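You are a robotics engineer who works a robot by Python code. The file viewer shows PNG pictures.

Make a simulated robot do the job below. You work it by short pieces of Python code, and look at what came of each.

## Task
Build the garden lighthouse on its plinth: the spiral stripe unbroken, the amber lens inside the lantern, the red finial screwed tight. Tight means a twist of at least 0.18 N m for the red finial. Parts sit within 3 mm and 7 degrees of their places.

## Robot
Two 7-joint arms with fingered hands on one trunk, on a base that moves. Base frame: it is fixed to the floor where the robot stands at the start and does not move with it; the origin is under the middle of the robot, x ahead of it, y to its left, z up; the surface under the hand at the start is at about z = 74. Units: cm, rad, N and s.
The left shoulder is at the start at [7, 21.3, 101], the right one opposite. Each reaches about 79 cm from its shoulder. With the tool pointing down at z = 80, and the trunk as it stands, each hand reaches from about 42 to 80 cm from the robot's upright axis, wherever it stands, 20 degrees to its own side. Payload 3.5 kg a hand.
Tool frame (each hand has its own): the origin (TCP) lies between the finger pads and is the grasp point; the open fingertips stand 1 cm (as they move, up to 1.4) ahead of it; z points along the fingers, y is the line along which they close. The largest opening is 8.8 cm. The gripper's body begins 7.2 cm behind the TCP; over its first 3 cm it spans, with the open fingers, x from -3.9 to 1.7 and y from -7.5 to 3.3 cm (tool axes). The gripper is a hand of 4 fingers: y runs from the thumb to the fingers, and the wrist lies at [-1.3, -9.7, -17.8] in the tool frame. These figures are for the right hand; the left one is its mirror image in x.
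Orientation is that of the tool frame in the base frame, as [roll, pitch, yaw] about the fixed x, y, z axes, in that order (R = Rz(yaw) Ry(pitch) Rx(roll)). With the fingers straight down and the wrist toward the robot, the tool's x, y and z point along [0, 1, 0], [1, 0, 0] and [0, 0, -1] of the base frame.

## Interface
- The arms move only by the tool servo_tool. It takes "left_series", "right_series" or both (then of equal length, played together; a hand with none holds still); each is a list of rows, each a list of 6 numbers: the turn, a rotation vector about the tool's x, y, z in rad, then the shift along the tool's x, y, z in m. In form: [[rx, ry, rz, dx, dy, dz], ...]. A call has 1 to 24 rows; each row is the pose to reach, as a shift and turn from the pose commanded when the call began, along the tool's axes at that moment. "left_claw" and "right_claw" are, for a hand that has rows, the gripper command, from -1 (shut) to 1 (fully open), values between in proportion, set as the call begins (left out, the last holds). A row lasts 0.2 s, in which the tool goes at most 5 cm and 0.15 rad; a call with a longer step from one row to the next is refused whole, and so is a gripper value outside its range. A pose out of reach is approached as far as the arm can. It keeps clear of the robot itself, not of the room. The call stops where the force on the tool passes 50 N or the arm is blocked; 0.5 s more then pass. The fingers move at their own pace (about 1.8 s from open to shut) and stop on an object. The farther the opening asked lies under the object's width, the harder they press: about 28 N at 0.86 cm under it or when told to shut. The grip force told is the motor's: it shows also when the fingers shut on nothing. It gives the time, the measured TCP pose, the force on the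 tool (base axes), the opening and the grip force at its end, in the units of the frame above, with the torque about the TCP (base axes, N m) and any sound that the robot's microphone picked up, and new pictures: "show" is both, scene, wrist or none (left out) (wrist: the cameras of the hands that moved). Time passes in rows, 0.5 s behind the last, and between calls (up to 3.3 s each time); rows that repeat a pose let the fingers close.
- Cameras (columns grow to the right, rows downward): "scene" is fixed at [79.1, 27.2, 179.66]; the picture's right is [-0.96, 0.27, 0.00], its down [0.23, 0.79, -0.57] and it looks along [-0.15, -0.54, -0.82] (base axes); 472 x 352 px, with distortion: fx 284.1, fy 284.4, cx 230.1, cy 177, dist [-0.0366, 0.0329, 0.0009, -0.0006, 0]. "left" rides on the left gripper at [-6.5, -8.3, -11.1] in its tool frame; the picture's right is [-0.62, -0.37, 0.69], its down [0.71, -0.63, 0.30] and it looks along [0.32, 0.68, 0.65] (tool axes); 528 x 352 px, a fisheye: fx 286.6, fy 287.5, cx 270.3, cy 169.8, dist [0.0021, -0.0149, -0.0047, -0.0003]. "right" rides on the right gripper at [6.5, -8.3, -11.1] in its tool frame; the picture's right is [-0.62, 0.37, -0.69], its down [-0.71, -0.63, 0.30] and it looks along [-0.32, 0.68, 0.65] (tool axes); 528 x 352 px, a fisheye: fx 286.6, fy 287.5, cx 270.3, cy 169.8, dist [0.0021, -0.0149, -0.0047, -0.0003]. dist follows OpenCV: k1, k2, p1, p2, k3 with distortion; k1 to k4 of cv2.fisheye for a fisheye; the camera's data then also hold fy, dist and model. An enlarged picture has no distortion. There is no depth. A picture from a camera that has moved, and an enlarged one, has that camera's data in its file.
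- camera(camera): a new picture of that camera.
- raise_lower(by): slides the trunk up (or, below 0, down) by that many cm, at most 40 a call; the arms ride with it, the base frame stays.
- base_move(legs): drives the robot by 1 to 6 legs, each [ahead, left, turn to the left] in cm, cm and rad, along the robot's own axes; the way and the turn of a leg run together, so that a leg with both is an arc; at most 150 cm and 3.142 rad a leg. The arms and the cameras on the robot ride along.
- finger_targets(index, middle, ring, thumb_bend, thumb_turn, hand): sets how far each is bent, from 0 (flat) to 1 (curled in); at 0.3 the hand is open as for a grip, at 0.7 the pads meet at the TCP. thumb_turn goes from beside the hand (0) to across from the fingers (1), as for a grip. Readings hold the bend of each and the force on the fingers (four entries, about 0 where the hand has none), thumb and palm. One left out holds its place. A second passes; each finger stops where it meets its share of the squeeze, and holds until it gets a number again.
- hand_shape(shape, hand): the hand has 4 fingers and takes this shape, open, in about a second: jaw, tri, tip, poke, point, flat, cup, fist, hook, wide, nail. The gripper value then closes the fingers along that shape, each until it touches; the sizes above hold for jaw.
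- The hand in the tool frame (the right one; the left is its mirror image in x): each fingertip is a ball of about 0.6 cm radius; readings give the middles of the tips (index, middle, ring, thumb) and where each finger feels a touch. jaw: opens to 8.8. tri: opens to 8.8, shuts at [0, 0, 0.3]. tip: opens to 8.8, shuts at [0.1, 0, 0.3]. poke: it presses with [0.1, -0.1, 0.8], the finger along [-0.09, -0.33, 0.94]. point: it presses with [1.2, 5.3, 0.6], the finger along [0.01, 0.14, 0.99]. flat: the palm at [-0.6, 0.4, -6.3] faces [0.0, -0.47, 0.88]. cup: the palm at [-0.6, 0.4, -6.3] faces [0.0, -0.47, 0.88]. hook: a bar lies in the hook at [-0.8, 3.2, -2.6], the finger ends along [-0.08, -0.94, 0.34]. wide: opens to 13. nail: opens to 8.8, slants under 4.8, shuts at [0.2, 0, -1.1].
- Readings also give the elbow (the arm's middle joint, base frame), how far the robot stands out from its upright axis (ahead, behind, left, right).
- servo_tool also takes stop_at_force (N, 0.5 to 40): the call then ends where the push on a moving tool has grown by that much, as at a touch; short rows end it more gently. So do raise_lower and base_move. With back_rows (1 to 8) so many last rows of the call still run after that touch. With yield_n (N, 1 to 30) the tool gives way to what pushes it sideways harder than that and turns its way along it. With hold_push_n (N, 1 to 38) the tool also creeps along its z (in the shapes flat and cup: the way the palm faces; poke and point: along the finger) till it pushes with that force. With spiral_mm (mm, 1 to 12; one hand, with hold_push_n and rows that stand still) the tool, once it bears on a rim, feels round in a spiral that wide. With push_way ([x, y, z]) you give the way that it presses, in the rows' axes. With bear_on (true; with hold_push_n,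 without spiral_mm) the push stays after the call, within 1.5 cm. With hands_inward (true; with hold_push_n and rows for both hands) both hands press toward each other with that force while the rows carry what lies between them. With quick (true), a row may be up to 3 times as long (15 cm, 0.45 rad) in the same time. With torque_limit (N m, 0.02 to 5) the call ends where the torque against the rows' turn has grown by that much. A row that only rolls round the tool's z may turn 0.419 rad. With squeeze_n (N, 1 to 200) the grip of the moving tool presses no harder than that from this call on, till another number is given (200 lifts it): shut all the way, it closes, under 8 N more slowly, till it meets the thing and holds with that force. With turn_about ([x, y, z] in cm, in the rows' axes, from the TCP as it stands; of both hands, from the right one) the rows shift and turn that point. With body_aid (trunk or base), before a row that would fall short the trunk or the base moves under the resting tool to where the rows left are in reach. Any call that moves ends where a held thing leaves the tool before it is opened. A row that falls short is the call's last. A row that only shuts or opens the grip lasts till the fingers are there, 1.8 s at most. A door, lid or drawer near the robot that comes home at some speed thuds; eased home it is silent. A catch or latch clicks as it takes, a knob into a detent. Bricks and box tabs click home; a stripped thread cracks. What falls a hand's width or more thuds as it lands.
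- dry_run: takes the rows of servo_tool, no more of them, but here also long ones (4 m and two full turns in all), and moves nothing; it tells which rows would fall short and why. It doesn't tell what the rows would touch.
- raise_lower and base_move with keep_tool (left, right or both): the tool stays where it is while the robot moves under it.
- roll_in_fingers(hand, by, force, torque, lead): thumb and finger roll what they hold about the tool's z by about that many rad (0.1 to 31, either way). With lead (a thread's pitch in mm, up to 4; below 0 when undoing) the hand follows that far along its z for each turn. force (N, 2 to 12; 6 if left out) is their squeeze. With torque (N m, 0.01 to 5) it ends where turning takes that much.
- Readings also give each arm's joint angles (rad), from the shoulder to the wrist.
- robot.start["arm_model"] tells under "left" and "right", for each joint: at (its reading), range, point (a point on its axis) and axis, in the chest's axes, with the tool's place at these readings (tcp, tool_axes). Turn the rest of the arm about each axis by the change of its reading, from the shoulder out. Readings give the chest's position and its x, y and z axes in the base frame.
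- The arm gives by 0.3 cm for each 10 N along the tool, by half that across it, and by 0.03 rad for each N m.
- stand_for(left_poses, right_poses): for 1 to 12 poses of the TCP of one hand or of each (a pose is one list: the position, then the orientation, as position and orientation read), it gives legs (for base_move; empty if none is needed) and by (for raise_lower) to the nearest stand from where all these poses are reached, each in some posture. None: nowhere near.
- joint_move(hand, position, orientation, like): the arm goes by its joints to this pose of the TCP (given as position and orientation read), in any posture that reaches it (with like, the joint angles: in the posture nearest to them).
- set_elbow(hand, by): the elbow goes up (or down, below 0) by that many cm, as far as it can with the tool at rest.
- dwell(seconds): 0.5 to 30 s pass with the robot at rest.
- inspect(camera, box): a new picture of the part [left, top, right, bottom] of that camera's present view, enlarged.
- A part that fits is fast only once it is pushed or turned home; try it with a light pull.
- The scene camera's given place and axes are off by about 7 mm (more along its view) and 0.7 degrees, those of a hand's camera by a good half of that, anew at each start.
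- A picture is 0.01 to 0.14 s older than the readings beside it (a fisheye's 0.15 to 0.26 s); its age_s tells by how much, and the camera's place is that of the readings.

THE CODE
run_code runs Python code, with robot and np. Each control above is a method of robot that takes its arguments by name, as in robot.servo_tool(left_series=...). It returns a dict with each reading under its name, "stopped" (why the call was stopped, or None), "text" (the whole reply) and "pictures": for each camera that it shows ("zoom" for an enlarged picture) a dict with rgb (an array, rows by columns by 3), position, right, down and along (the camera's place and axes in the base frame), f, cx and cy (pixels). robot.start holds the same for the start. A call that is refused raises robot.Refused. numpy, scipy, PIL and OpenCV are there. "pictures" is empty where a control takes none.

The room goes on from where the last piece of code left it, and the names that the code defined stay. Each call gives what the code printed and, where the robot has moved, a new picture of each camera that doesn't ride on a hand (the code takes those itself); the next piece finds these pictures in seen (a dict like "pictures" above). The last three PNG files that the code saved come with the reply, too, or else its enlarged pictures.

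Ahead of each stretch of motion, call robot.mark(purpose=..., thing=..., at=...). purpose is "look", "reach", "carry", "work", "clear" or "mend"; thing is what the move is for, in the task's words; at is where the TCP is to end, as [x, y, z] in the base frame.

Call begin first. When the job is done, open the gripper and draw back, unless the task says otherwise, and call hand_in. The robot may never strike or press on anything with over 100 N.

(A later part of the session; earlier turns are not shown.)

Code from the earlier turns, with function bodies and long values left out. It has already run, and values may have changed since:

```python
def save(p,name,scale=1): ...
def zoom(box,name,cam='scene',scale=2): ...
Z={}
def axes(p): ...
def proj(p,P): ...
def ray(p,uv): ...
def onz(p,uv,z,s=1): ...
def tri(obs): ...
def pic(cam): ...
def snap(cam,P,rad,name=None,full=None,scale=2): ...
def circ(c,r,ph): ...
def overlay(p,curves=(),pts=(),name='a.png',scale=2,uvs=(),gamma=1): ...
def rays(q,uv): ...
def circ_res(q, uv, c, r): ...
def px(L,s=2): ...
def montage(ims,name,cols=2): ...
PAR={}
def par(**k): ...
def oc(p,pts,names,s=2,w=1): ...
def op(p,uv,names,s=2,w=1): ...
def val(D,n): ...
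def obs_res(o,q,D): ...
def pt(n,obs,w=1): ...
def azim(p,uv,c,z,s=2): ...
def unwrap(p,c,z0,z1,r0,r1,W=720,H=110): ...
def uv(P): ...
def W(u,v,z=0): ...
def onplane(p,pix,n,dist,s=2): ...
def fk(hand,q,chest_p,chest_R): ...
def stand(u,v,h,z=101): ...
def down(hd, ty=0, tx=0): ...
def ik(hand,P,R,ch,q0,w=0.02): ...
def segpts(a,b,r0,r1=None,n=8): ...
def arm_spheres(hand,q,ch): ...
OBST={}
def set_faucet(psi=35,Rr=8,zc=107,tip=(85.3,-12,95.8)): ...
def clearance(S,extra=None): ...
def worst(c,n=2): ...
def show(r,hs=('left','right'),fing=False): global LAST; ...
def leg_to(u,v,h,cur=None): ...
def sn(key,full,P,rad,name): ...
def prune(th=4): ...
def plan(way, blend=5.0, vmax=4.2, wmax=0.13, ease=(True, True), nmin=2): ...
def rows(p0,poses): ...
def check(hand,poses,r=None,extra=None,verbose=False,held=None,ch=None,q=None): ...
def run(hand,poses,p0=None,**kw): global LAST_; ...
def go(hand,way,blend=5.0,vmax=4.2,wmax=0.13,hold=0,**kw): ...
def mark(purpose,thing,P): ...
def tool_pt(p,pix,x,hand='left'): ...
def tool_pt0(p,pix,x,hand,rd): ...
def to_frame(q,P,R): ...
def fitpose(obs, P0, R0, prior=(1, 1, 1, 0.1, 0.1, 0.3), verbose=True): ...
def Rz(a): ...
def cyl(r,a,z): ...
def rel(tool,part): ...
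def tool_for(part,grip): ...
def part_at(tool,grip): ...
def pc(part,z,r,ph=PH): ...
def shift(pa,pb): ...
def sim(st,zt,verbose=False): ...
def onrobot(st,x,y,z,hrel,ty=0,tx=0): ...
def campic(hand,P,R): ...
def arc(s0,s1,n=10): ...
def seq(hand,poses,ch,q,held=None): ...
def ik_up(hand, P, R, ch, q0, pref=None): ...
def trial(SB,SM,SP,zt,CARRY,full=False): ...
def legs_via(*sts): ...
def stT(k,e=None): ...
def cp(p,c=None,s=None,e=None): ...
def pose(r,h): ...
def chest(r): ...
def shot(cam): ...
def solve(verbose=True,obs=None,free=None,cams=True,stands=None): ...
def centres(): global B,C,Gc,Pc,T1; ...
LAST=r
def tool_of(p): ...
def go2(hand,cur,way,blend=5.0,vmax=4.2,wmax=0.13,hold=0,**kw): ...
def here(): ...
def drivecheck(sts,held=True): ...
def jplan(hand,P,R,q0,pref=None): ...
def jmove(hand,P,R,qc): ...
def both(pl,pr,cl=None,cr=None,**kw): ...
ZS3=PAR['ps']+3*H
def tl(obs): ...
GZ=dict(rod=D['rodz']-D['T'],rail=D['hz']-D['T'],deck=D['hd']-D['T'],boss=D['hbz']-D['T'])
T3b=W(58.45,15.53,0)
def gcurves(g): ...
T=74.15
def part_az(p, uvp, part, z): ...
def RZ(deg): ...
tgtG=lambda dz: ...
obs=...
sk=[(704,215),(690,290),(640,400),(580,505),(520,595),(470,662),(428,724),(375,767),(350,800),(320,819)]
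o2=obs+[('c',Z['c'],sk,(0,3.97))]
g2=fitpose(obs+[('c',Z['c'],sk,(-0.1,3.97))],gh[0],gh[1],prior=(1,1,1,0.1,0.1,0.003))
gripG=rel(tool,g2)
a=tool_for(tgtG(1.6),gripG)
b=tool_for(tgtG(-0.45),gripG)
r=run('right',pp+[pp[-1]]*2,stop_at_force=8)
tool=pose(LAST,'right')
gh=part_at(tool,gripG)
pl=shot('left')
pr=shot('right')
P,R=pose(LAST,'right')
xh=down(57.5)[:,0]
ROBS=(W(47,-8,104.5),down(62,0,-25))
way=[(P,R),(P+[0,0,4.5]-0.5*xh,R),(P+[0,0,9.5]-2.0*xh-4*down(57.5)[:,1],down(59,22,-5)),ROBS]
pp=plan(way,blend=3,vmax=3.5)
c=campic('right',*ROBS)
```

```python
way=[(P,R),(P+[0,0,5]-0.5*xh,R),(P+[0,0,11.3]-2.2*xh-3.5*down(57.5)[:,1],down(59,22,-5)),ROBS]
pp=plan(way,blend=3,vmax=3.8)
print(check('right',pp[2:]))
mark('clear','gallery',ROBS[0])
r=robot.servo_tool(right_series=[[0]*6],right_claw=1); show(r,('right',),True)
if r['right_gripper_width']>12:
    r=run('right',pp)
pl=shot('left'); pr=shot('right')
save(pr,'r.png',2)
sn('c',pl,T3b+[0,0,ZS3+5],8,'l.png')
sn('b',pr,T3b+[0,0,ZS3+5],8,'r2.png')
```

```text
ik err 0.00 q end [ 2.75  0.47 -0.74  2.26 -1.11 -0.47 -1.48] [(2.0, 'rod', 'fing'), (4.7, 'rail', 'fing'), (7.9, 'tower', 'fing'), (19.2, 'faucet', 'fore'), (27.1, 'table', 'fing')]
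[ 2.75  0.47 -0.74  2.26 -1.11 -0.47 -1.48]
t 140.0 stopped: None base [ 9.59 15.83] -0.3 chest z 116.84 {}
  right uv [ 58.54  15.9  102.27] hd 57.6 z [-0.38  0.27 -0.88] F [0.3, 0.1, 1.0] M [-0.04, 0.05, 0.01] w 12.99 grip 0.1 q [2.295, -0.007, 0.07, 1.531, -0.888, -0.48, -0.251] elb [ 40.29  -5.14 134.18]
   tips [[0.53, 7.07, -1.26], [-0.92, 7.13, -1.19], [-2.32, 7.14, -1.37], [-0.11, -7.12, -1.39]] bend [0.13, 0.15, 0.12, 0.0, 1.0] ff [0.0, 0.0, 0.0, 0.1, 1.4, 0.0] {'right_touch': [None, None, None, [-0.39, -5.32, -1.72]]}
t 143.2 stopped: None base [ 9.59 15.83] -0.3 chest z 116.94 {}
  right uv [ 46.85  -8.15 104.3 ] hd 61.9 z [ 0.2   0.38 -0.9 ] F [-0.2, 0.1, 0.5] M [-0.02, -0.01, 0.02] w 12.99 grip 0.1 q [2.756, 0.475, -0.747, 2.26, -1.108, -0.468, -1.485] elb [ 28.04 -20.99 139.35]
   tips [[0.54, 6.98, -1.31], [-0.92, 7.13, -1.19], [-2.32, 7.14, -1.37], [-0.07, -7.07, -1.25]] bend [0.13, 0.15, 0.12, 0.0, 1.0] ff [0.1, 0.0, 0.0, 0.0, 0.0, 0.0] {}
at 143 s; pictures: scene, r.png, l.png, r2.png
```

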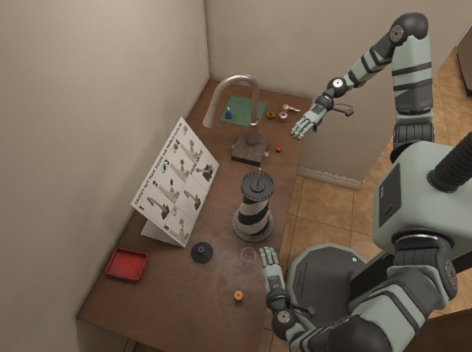

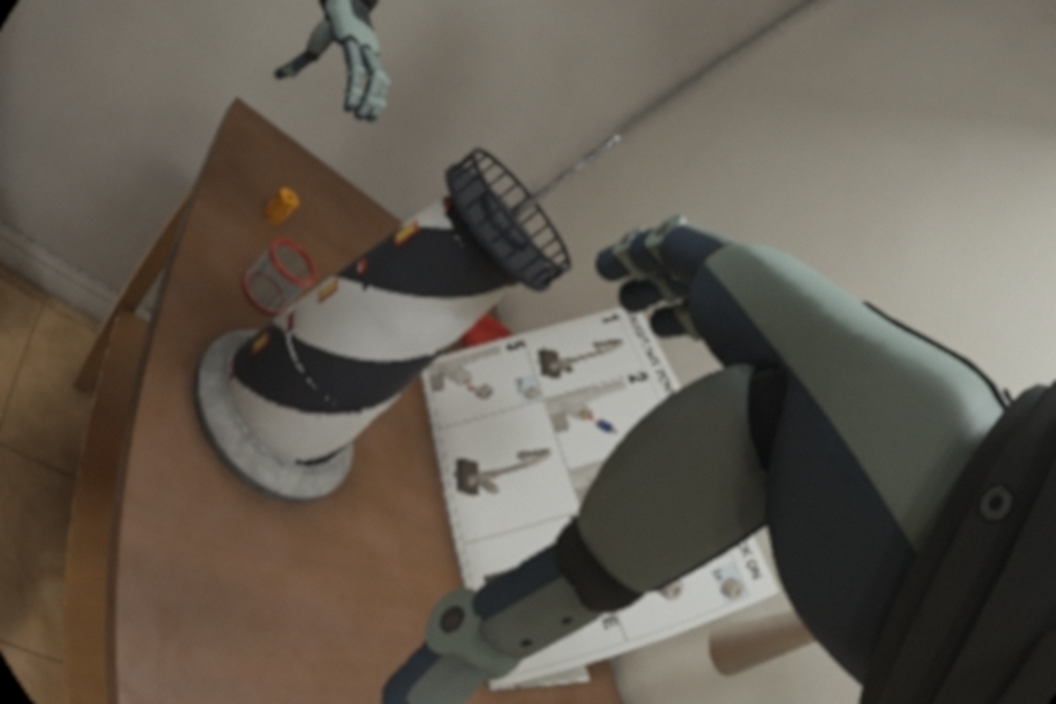

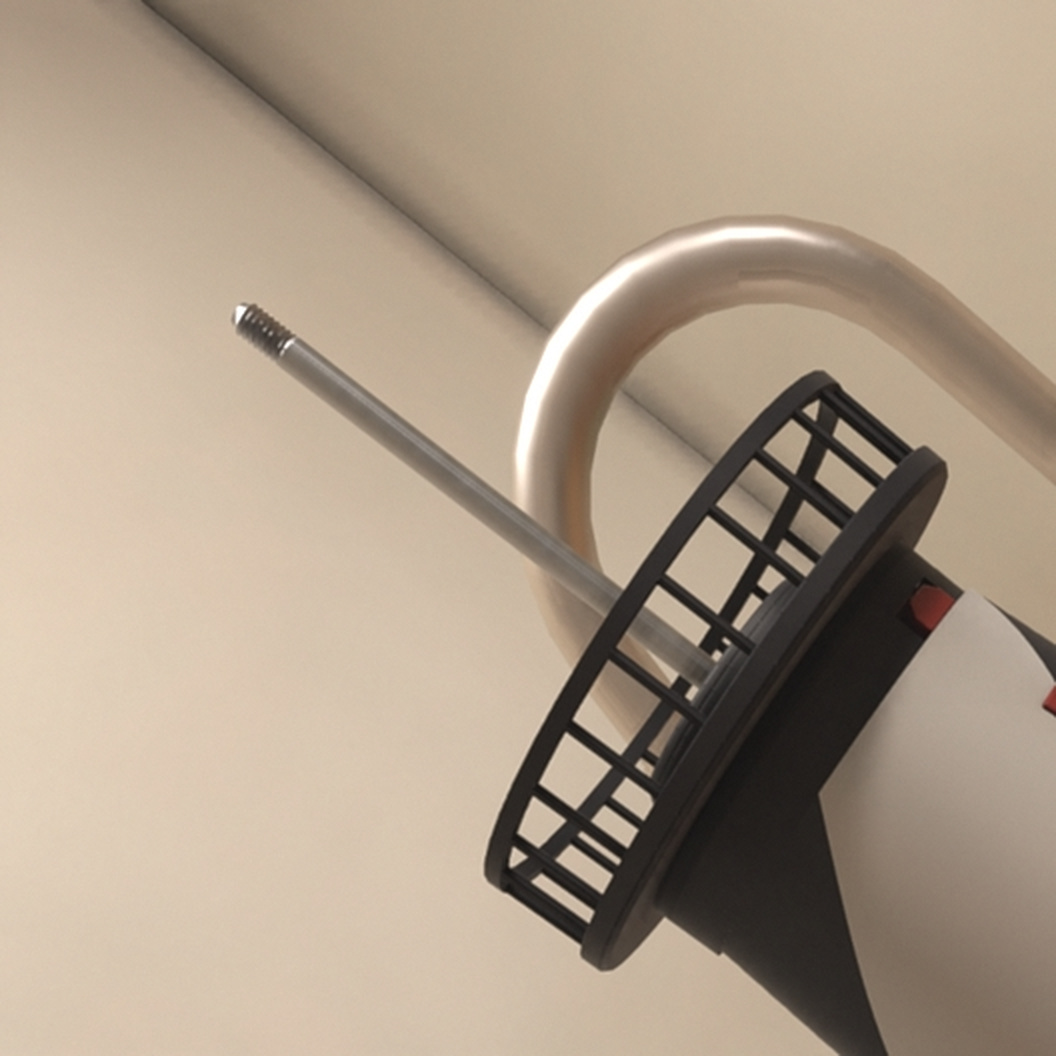

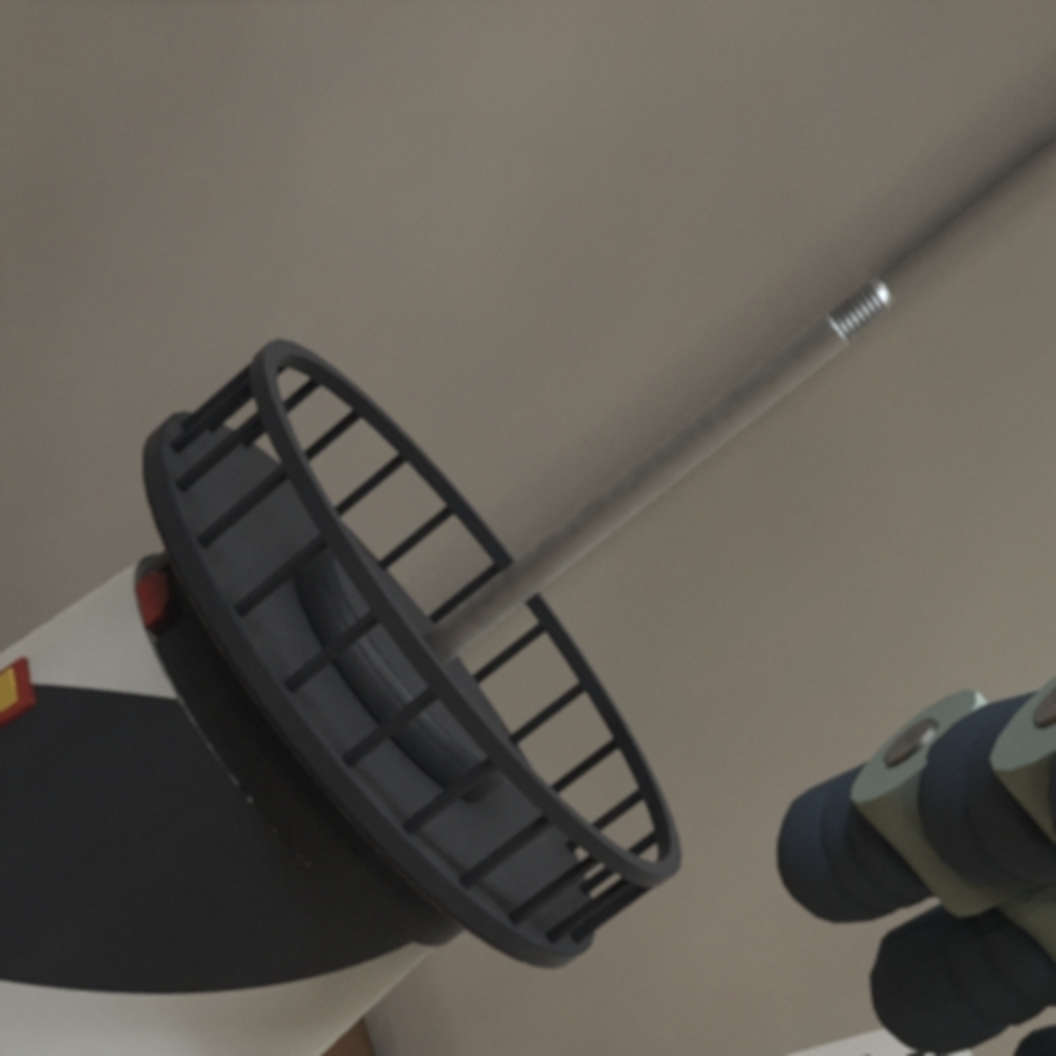

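```python
print(tri([(cp(Z['c']),(235,312),2),(cp(Z['b']),(887,288),2)]))
sn('rl',pl,T3b+[0,0,110.6],1.5,'l.png')
sn('rr',pr,T3b+[0,0,110.6],1.5,'r.png')
LB=np.array([PAR['lx'],PAR['ly'],T]); NB=np.array([PAR['gx'],PAR['gy'],T]); RB=np.array([PAR['rx'],PAR['ry'],T]); FB=np.array([PAR['fx'],PAR['fy'],T])
sn('lr',pr,(LB+NB)/2+[0,0,2],8,'r2.png')
```

```text
(array([ 57.82, -18.41, 111.48]), [0.02, 0.02])
at 143 s; pictures: l.png, r.png, r2.png
```

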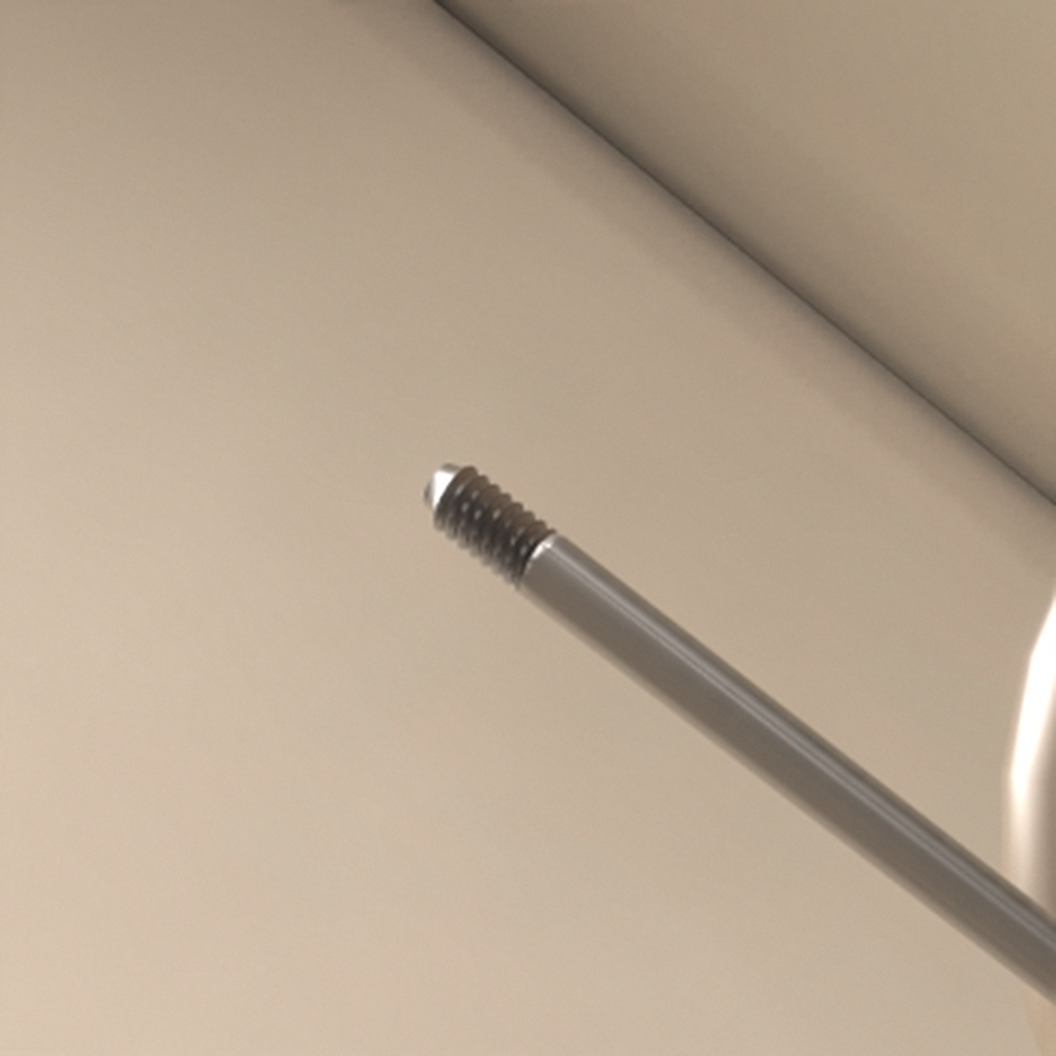

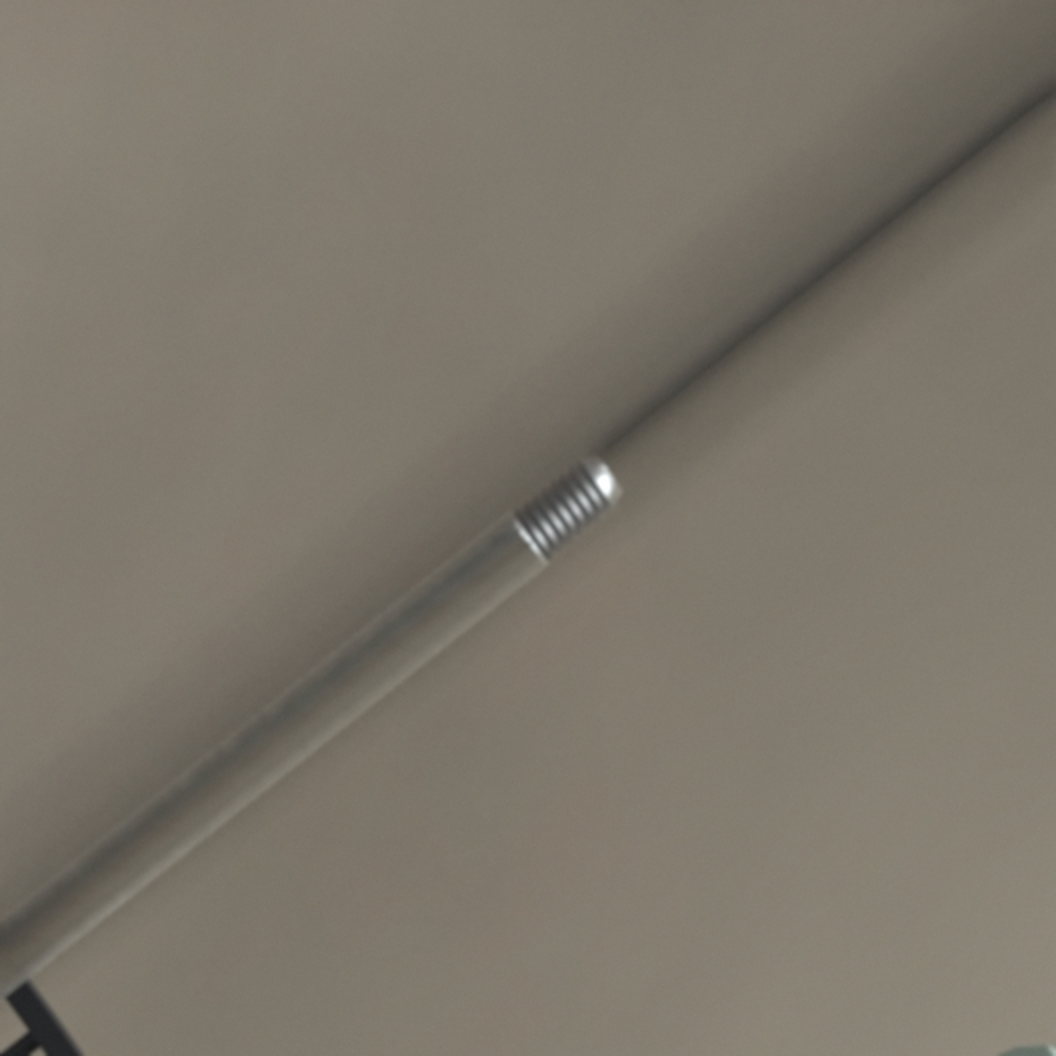

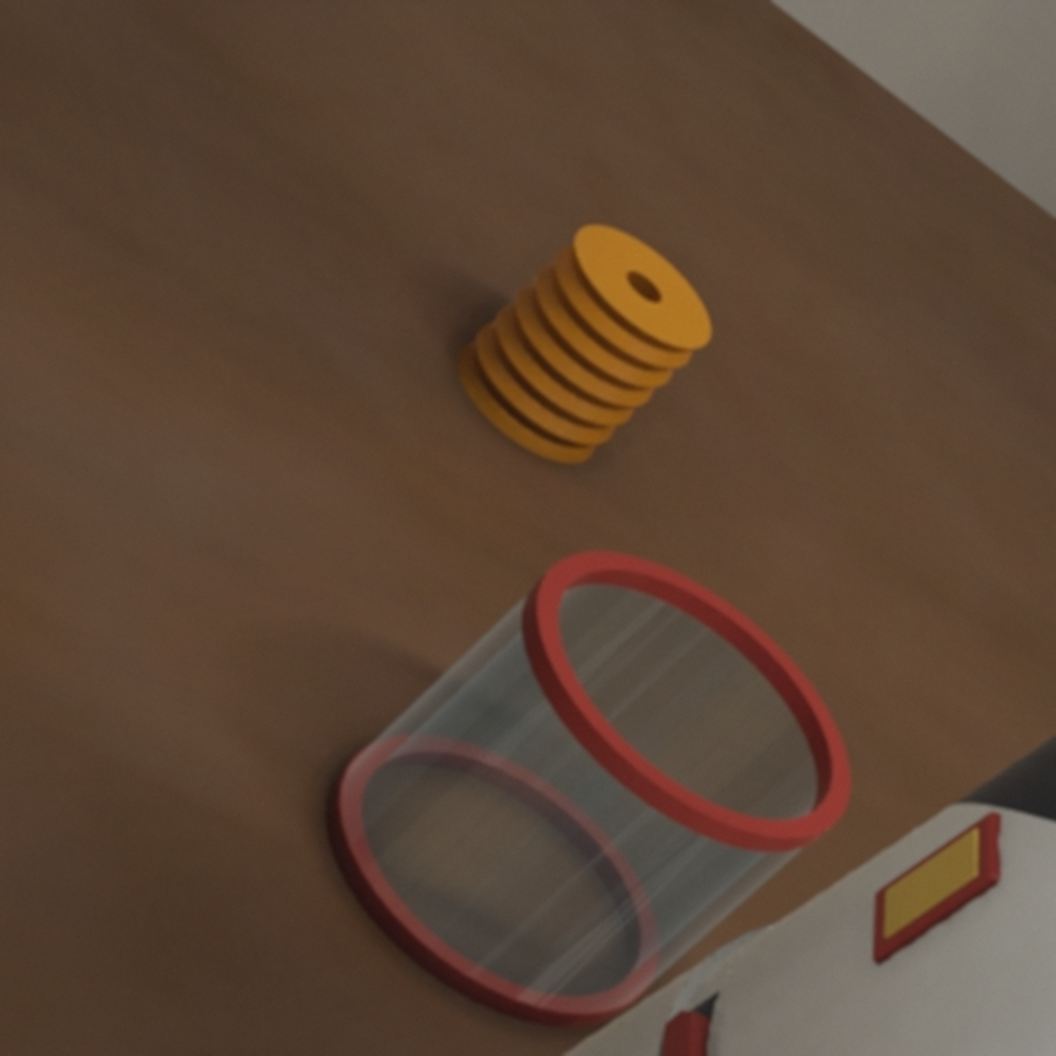

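```python
RT,e=tri([(cp(Z['rl']),(430,478),2),(cp(Z['rr']),(613,472),2)]); print(RT,e,uv(RT),T3b)
a,e=tri([(cp(Z['rl']),(537,560),2),(cp(Z['rr']),(528,540),2)]); print(a,e)
c=cp(Z['rr']); s=np.linalg.norm(proj(c,RT)-proj(c,RT-[0,0,1]))*2; print('px/cm',s,'pitch',np.hypot(592-537,486-525)/5/s)
OBST['lantern']=[(NB+[2.7*np.cos(a),2.7*np.sin(a),z],0.3) for a in np.linspace(0,2*np.pi,12,endpoint=False) for z in (1,3,5.2)]
OBST['roof']=[(RB+[0,0,0],4.3)]
PL,RL=pose(LAST,'left')
for h in (-45,-30,-15,0):
    Rl=down(h,-30); xh=down(h)[:,0]
    Pk=LB+0.125*xh+[0,0,2.5]
    p1=plan([(PL,RL),(Pk+[0,0,6],Rl),(Pk,Rl)],blend=3)
    Pu=RT+0.125*xh+[0,0,2.5+1.0]
    p2=plan([(Pk,Rl),(Pk+(Pu-Pk)*[0.2,0.2,1.03],Rl),(Pu,Rl)],blend=8)
    p3=plan([(Pu,Rl),(Pu-[0,0,10.2],Rl)])
    print(h,len(p1),len(p2)); check('left',p1); check('left',list(p1)+list(p2)); check('left',list(p1)+list(p2)+list(p3))
```

```text
[ 57.8  -18.42 111.49] [0.01, 0.01] [ 58.63  15.57 111.49] [ 57.62 -18.36   0.  ]
[ 57.79 -18.42 110.55] [0.01, 0.01]
px/cm 113.78117202589965 pitch 0.11851526948378203
-45 9 17
ik err 0.00 q end [ 1.55  0.71  0.21  1.1  -0.71 -0.74 -0.87] [(0.2, 'table', 'fing'), (6.5, 'lantern', 'fing'), (8.0, 'roof', 'fing'), (12.7, 'tower', 'fing'), (13.6, 'rail', 'fing')]
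ik err 0.00 q end [ 2.55  0.24  0.4   1.6  -0.43 -0.68 -0.11] [(0.2, 'table', 'fing'), (4.7, 'rod', 'fing'), (6.2, 'lantern', 'fing'), (8.0, 'roof', 'fing'), (10.0, 'rail', 'fing')]
ik err 0.00 q end [ 2.38  0.2   0.34  1.69 -0.45 -0.46 -0.27] [(0.2, 'rail', 'fing'), (0.2, 'table', 'fing'), (1.0, 'rod', 'wrist'), (3.7, 'tower', 'fing'), (6.2, 'lantern', 'fing')]
-30 10 17
ik err 0.00 q end [ 1.65  0.75  0.11  1.31 -0.69 -0.45 -0.8 ] [(0.2, 'table', 'fing'), (7.6, 'lantern', 'fing'), (8.4, 'roof', 'fing'), (12.7, 'tower', 'fing'), (13.5, 'rail', 'fing')]
ik err 0.00 q end [ 2.69  0.18  0.32  1.77 -0.38 -0.44  0.07] [(0.2, 'table', 'fing'), (5.4, 'rod', 'fing'), (7.6, 'lantern', 'fing'), (8.4, 'roof', 'fing'), (10.0, 'rail', 'fing')]
ik err 0.00 q end [ 2.5   0.14  0.28  1.86 -0.4  -0.2  -0.09] [(0.2, 'rail', 'fing'), (0.2, 'table', 'fing'), (1.0, 'rod', 'wrist'), (3.7, 'tower', 'fing'), (7.6, 'lantern', 'fing')]
-15 11 17
ik err 0.00 q end [ 1.72  0.78  0.05  1.5  -0.66 -0.17 -0.73] [(0.2, 'table', 'fing'), (8.5, 'lantern', 'fing'), (9.3, 'roof', 'fing'), (12.7, 'tower', 'fing'), (13.5, 'rail', 'fing')]
ik err 0.00 q end [ 2.81  0.09  0.3   1.91 -0.29 -0.26  0.29] [(0.2, 'table', 'fing'), (5.6, 'rod', 'fing'), (8.5, 'lantern', 'fing'), (9.3, 'roof', 'fing'), (10.0, 'rail', 'fing')]
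ik err 0.00 q end [ 2.6   0.05  0.27  2.   -0.31  0.03  0.16] [(0.2, 'rail', 'fing'), (0.2, 'table', 'fing'), (0.9, 'rod', 'wrist'), (3.7, 'tower', 'fing'), (8.5, 'lantern', 'fing')]
0 13 17
ik err 0.00 q end [ 1.77  0.81  0.03  1.67 -0.62  0.11 -0.65] [(0.2, 'table', 'fing'), (9.3, 'lantern', 'fing'), (10.7, 'roof', 'fing'), (12.7, 'tower', 'fing'), (13.5, 'rail', 'fing')]
ik err 0.06 q end [ 2.97 -0.4  -0.04  1.98 -0.67 -0.07  0.76] [(0.2, 'table', 'fing'), (5.6, 'rod', 'fing'), (9.3, 'lantern', 'fing'), (9.9, 'rail', 'fing'), (10.7, 'roof', 'fing')]
ik err 0.06 q end [ 2.75 -0.4   0.03  2.08 -0.54  0.22  0.64] [(0.2, 'rail', 'fing'), (0.2, 'table', 'fing'), (0.9, 'rod', 'wrist'), (3.7, 'tower', 'fing'), (9.3, 'lantern', 'fing')]
at 143 s; pictures: none, as the robot has not moved
```

```python
HL=-30; Rl=down(HL,-30); xhl=down(HL)[:,0]; yhl=down(HL)[:,1]
Pk=LB+0.125*xhl+[0,0,2.5]
mark('reach','amber lens',Pk)
r=robot.hand_shape(shape='tri',hand='left'); show(r,('left',),True)
PL,RL=pose(LAST,'left')
p1=plan([(PL,RL),(Pk+[0,0,6],Rl),(Pk,Rl)],blend=3,vmax=3.2)
r=run('left',list(p1)+[p1[-1]],left_claw=0.25); show(r,('left',),True)
pl=shot('left'); pr=shot('right')
sn('a',pl,LB+[0,0,2],5,'l.png'); sn('b',pr,LB+[0,0,3],6,'r.png')
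lens0=(LB,np.eye(3))
overlay(Z['a'],[pc(lens0,3.54,1.45),pc(lens0,3.54,0.38),pc(lens0,0,1.45)],name='l.png',scale=2)
```

```text
t 144.1 stopped: None base [ 9.59 15.83] -0.3 chest z 116.94 {}
  left uv [48.04 38.05 91.06] hd -64.8 z [ 0.18 -0.38 -0.91] F [0.4, -0.5, 0.3] M [0.0, 0.0, -0.01] w 8.61 grip 0.1 q [2.302, 0.742, -0.408, 2.115, -0.929, -0.319, -1.775] elb [ 34.41  57.73 128.8 ]
   tips [[-0.68, 4.98, 0.21], [0.67, 5.0, 0.28], [2.12, -0.58, -4.37], [-0.07, -5.08, 0.05]] bend [0.29, 0.3, 0.93, 0.25, 0.97] ff [0.0, 0.0, 0.1, 0.1, 0.1, 0.0] {}
t 146.8 stopped: None base [ 9.59 15.83] -0.3 chest z 116.94 {}
  left uv [56.34 44.66 76.84] hd -30.2 z [-0.25 -0.43 -0.87] F [0.4, -0.3, -1.5] M [0.02, -0.01, 0.02] w 5.48 grip 0.0 q [1.67, 0.747, 0.087, 1.33, -0.7, -0.442, -0.796] elb [ 38.69  56.75 115.89]
   tips [[-0.68, 3.25, 0.25], [0.68, 3.42, 0.21], [2.07, -0.59, -4.59], [0.08, -3.41, 0.4]] bend [0.45, 0.45, 0.95, 0.45, 0.99] ff [0.1, 0.1, 0.0, 0.0, 0.0, 0.0] {}
t 146.8 stopped: None base [ 9.59 15.83] -0.3 chest z 116.94 {}
  left uv [56.34 44.66 76.84] hd -30.2 z [-0.25 -0.43 -0.87] F [0.4, -0.3, -1.5] M [0.02, -0.01, 0.02] w 5.48 grip 0.0 q [1.67, 0.747, 0.087, 1.33, -0.7, -0.442, -0.796] elb [ 38.69  56.75 115.89]
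   tips [[-0.68, 3.25, 0.25], [0.68, 3.42, 0.21], [2.07, -0.59, -4.59], [0.08, -3.41, 0.4]] bend [0.45, 0.45, 0.95, 0.45, 0.99] ff [0.1, 0.1, 0.0, 0.0, 0.0, 0.0] {}
at 147 s; pictures: scene, r.png, l.png
```

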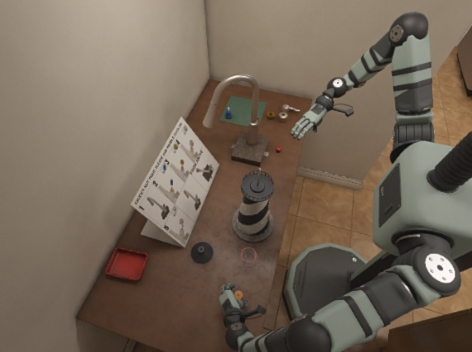

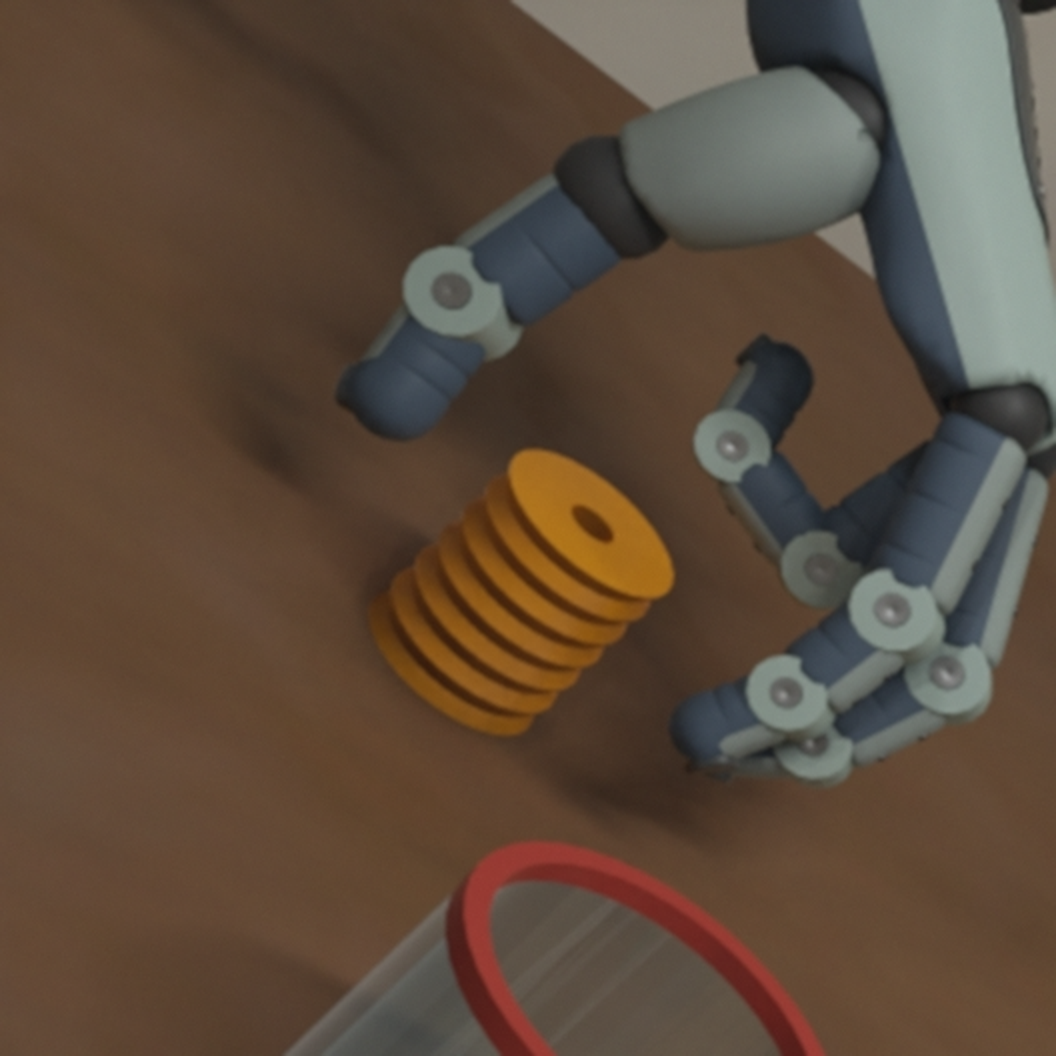

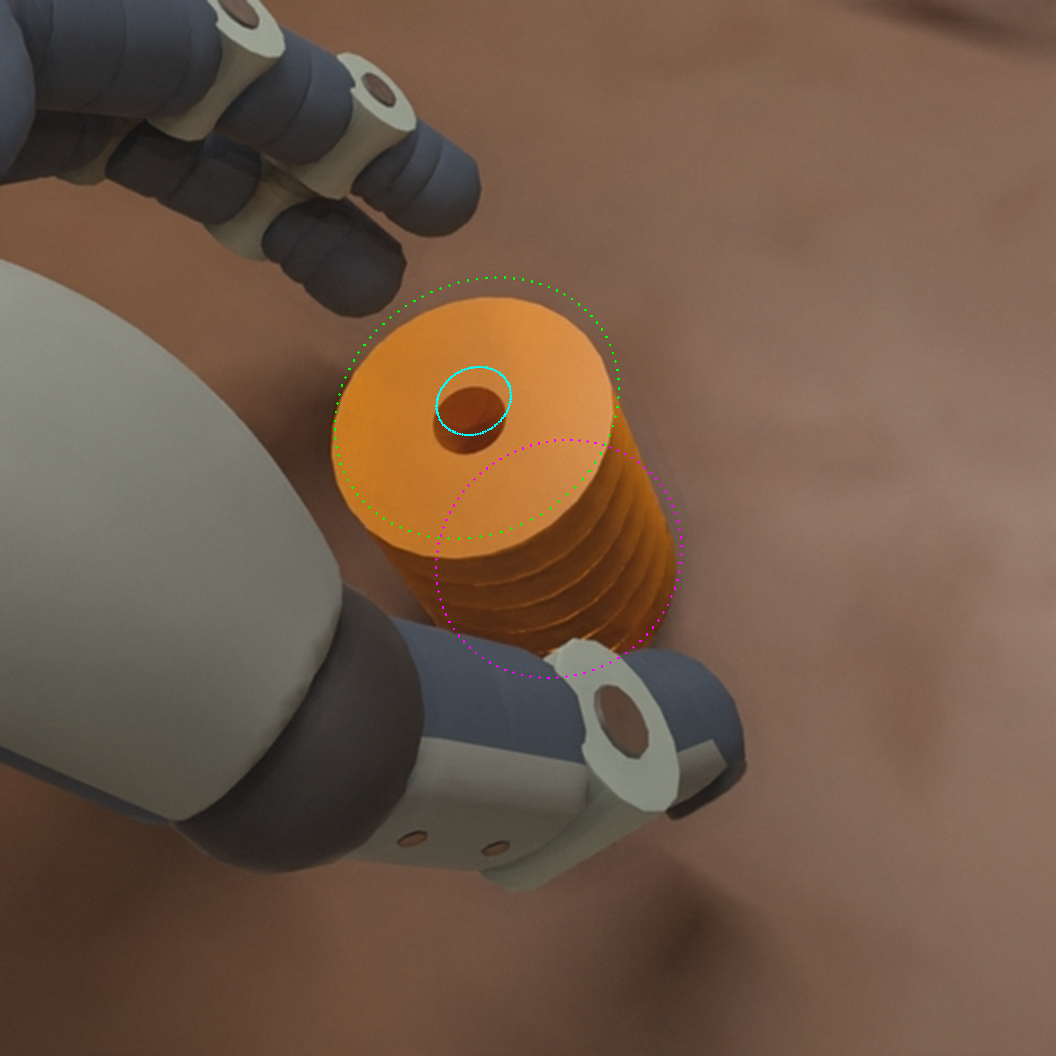

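```python
Lt,e=tri([(cp(Z['a']),(470,420),2),(cp(Z['b']),(592,523),2)]); print(Lt,e,LB)
P,R=pose(LAST,'left'); d=Lt-P; print(d@xhl,d@yhl,d[2])
o=onz(cp(Z['a']),(470,420),T+3.54,2); d=o-P; print(o,d@xhl,d@yhl,d[2])
```

```text
[71.48  7.49 77.71] [0.11, 0.11] [71.37  7.35 74.15]
0.042148914441857255 -0.15918804001094788 0.8705089797033025
[71.39  7.56 77.69] -0.002987150458518852 -0.26301778339729576 0.8500000000000085
at 147 s; pictures: none, as the robot has not moved
```

```python
Pk2=P+0.14*xhl-0.2*yhl+[0,0,-0.12]
r=run('left',[(Pk2,Rl)]*5,left_claw=-1,squeeze_n=11); show(r,('left',),True)
```

```text
t 148.3 stopped: None base [ 9.59 15.83] -0.3 chest z 116.94 {}
  left uv [56.29 44.87 76.5 ] hd -30.1 z [-0.25 -0.43 -0.87] F [-0.1, 0.2, 0.0] M [0.0, 0.0, -0.02] w 2.18 grip 3.4 q [1.663, 0.75, 0.087, 1.325, -0.705, -0.443, -0.798] elb [ 38.88  57.12 115.97]
   tips [[-0.64, 1.54, 0.36], [0.68, 1.63, 0.37], [2.07, -0.59, -4.59], [0.03, -2.06, 0.25]] bend [0.61, 0.6, 0.95, 0.59, 1.0] ff [1.0, 1.3, 0.1, 0.1, 1.9, 0.1] {'left_touch': [[-0.6, 1.1, 0.32], [0.51, 1.21, 0.47], None, [-0.03, -1.61, 0.39]]}
t 148.3 stopped: None base [ 9.59 15.83] -0.3 chest z 116.94 {}
  left uv [56.29 44.87 76.5 ] hd -30.1 z [-0.25 -0.43 -0.87] F [-0.1, 0.2, 0.0] M [0.0, 0.0, -0.02] w 2.18 grip 3.4 q [1.663, 0.75, 0.087, 1.325, -0.705, -0.443, -0.798] elb [ 38.88  57.12 115.97]
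   tips [[-0.64, 1.54, 0.36], [0.68, 1.63, 0.37], [2.07, -0.59, -4.59], [0.03, -2.06, 0.25]] bend [0.61, 0.6, 0.95, 0.59, 1.0] ff [1.0, 1.3, 0.1, 0.1, 1.9, 0.1] {'left_touch': [[-0.6, 1.1, 0.32], [0.51, 1.21, 0.47], None, [-0.03, -1.61, 0.39]]}
at 148 s; pictures: scene
```

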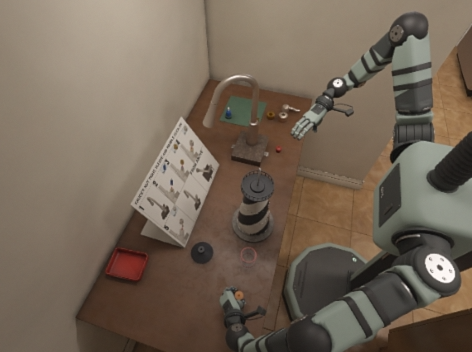

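```python
pl=shot('left'); pr=shot('right')
sn('a',pl,LB+[0,0,2],4,'l.png'); sn('b',pr,LB+[0,0,3],6,'r.png')
```

```text
at 148 s; pictures: l.png, r.png
```

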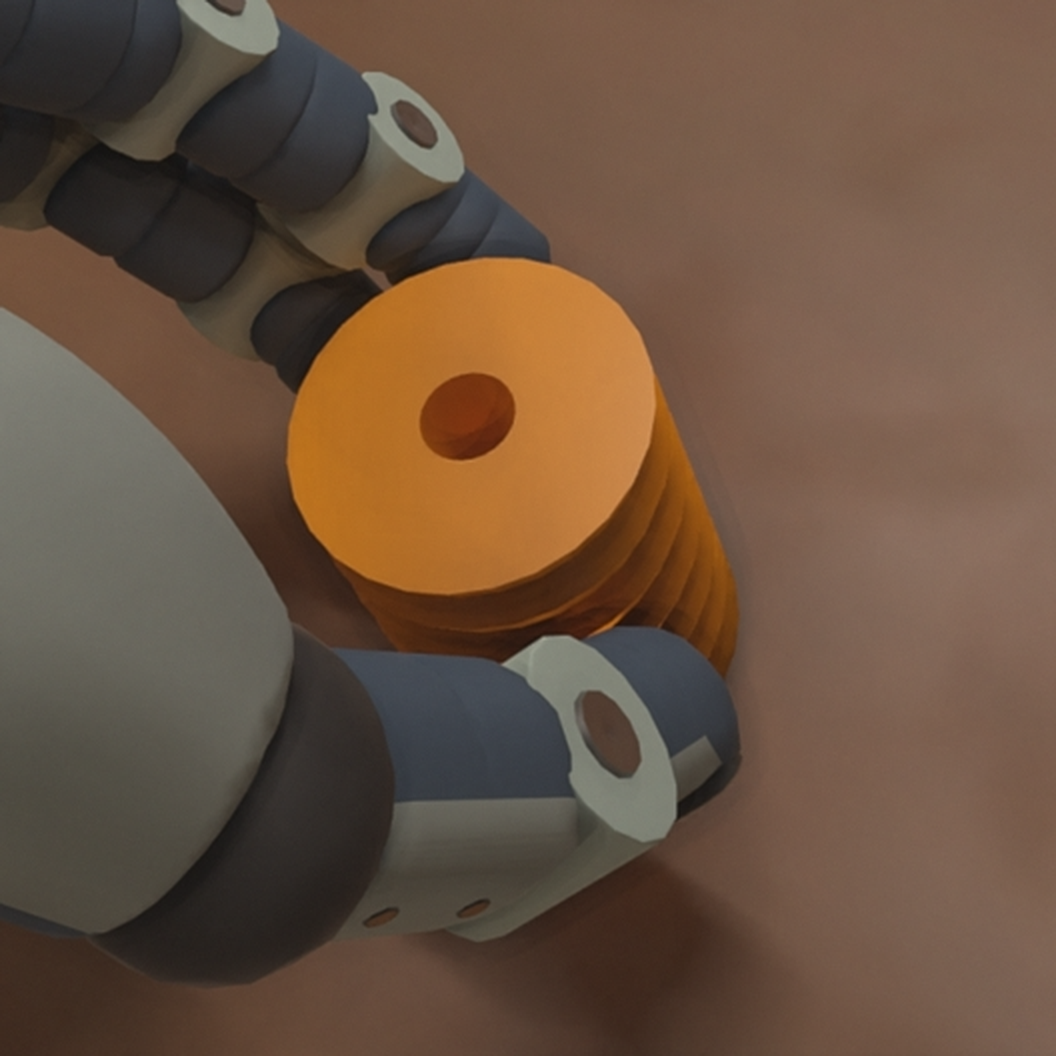

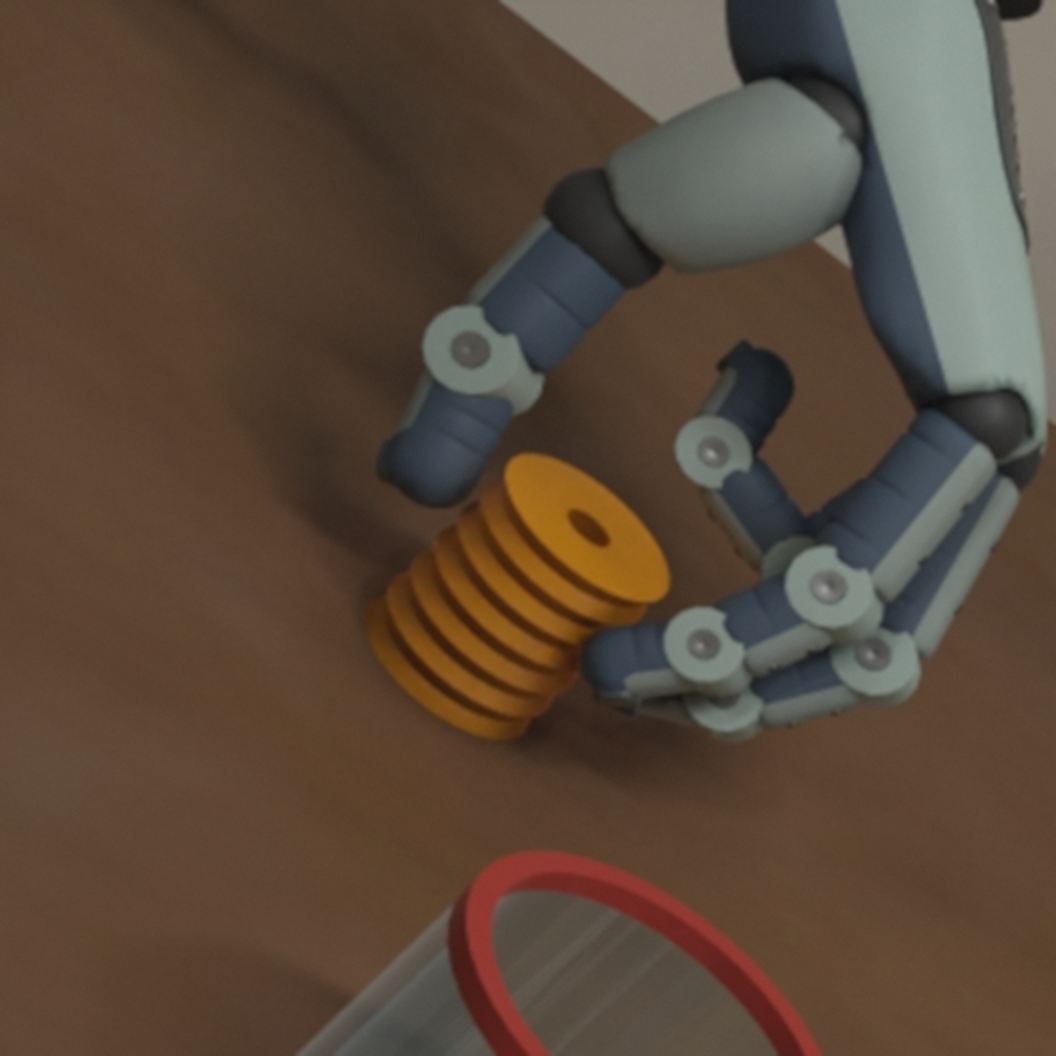

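```python
P,R=pose(LAST,'left')
Pu=RT+0.16*xhl+0.2*yhl+[0,0,2.4+1.2]
mark('carry','amber lens',Pu)
r=run('left',[(P+[0,0,z],R) for z in (0,0,0.3,1.0,2.2,3.5)]); show(r,('left',),True)
ok=r['stopped'] is None and r['left_finger_force']>8 and 1.7<r['left_gripper_width']<3.1
pl=shot('left'); sn('a',pl,pose(LAST,'left')[0],4,'l.png')
print(ok)
```

```text
t 150.1 stopped: None base [ 9.59 15.83] -0.3 chest z 116.93 {}
  left uv [56.14 45.05 80.26] hd -29.9 z [-0.25 -0.43 -0.87] F [-0.5, -0.3, -0.9] M [0.02, 0.03, 0.01] w 2.03 grip 10.8 q [1.829, 0.761, -0.002, 1.443, -0.679, -0.45, -0.805] elb [ 38.04  57.19 119.39]
   tips [[-0.84, 1.47, 0.35], [0.59, 1.59, 0.31], [2.11, -0.46, -5.51], [0.02, -1.88, 0.19]] bend [0.61, 0.61, 1.0, 0.59, 1.0] ff [5.3, 4.4, 0.1, 0.0, 9.7, 0.0] {'left_touch': [[-0.72, 1.07, 0.32], [0.48, 1.2, 0.35], None, [-0.16, -1.49, 0.36]]}
t 150.1 stopped: None base [ 9.59 15.83] -0.3 chest z 116.93 {}
  left uv [56.14 45.05 80.26] hd -29.9 z [-0.25 -0.43 -0.87] F [-0.5, -0.3, -0.9] M [0.02, 0.03, 0.01] w 2.03 grip 10.8 q [1.829, 0.761, -0.002, 1.443, -0.679, -0.45, -0.805] elb [ 38.04  57.19 119.39]
   tips [[-0.84, 1.47, 0.35], [0.59, 1.59, 0.31], [2.11, -0.46, -5.51], [0.02, -1.88, 0.19]] bend [0.61, 0.61, 1.0, 0.59, 1.0] ff [5.3, 4.4, 0.1, 0.0, 9.7, 0.0] {'left_touch': [[-0.72, 1.07, 0.32], [0.48, 1.2, 0.35], None, [-0.16, -1.49, 0.36]]}
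True
at 150 s; pictures: scene, l.png
```

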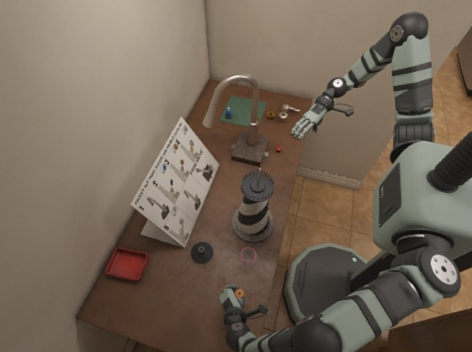

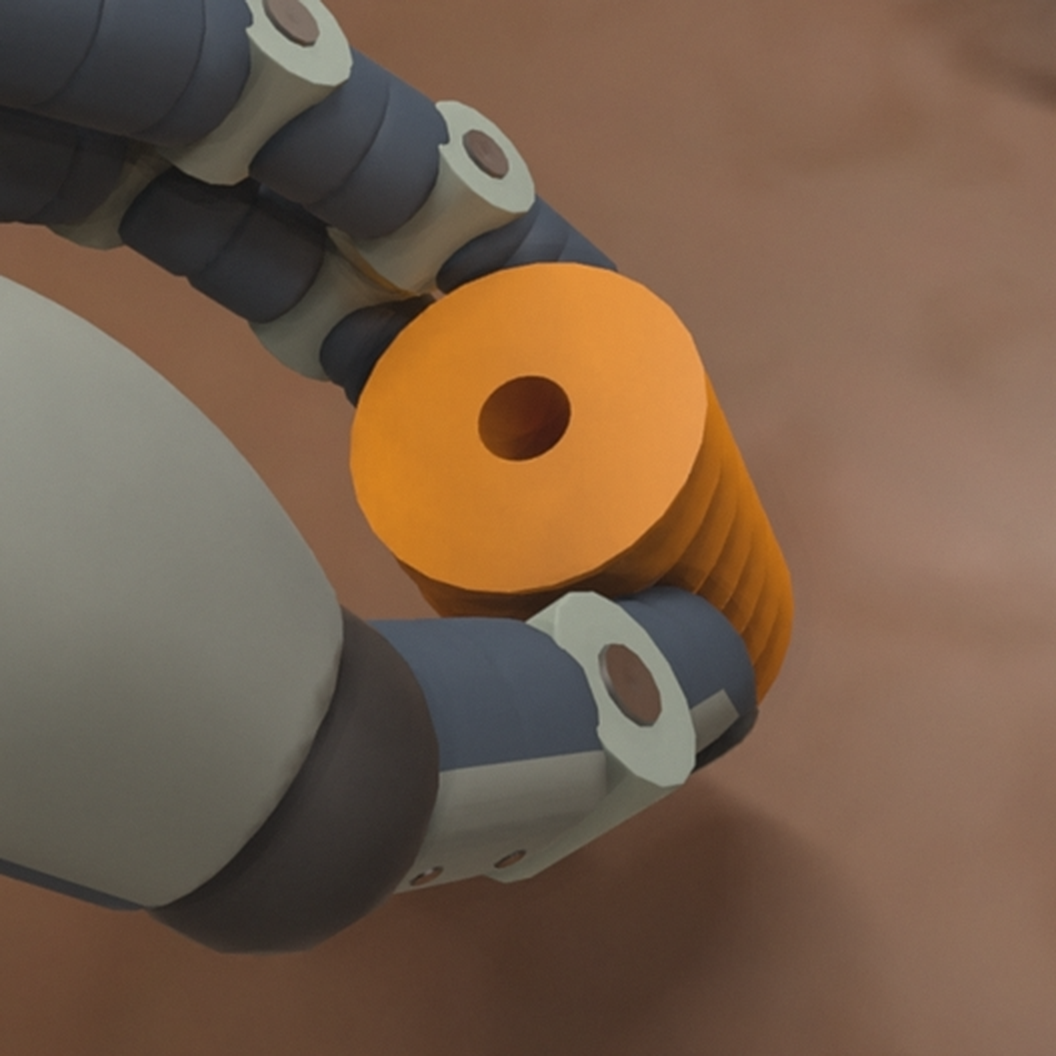

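```python
P,R=pose(LAST,'left')
Pu=RT+0.18*xhl+0.15*yhl+[0,0,2.35+1.2]
pp=plan([(P,R),(P+(Pu-P)*[0.35,0.35,1.06],Rl),(Pu,Rl)],blend=10,vmax=3.8)
for q in pp[-9:]: print(uv(q[0]))
check('left',pp)
r=run('left',list(pp)+[pp[-1]]); show(r,('left',),True)
```

```text
[ 56.87  37.04 108.79]
[ 57.03  35.36 112.08]
[ 57.27  32.71 114.62]
[ 57.59  29.28 115.94]
[ 57.93  25.61 116.12]
[ 58.27  21.94 115.73]
[ 58.56  18.79 115.39]
[ 58.75  16.7  115.16]
[ 58.85  15.65 115.04]
ik err 0.00 q end [ 2.69  0.17  0.32  1.76 -0.39 -0.45  0.07] [(5.0, 'table', 'fing'), (5.6, 'rod', 'fing'), (8.5, 'lantern', 'fing'), (10.0, 'rail', 'fing'), (10.1, 'roof', 'fing')]
t 154.7 stopped: None base [ 9.59 15.83] -0.3 chest z 116.8 {}
  left uv [ 59.33  15.4  114.76] hd -29.8 z [-0.25 -0.43 -0.86] F [-0.2, 0.4, 0.2] M [-0.01, 0.01, -0.02] w 2.07 grip 11.1 q [2.681, 0.173, 0.325, 1.756, -0.382, -0.447, 0.072] elb [ 32.16  41.19 141.77]
   tips [[-0.69, 1.5, 0.38], [0.69, 1.48, 0.32], [2.11, -0.46, -5.51], [0.02, -1.88, 0.19]] bend [0.62, 0.62, 1.0, 0.58, 1.0] ff [5.6, 5.2, 0.1, 0.1, 10.0, 0.1] {'left_touch': [[-0.59, 1.09, 0.33], [0.52, 1.27, 0.37], None, [-0.12, -1.56, 0.24]]}
t 154.7 stopped: None base [ 9.59 15.83] -0.3 chest z 116.8 {}
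  left uv [ 59.33  15.4  114.76] hd -29.8 z [-0.25 -0.43 -0.86] F [-0.2, 0.4, 0.2] M [-0.01, 0.01, -0.02] w 2.07 grip 11.1 q [2.681, 0.173, 0.325, 1.756, -0.382, -0.447, 0.072] elb [ 32.16  41.19 141.77]
   tips [[-0.69, 1.5, 0.38], [0.69, 1.48, 0.32], [2.11, -0.46, -5.51], [0.02, -1.88, 0.19]] bend [0.62, 0.62, 1.0, 0.58, 1.0] ff [5.6, 5.2, 0.1, 0.1, 10.0, 0.1] {'left_touch': [[-0.59, 1.09, 0.33], [0.52, 1.27, 0.37], None, [-0.12, -1.56, 0.24]]}
at 155 s; pictures: scene
```

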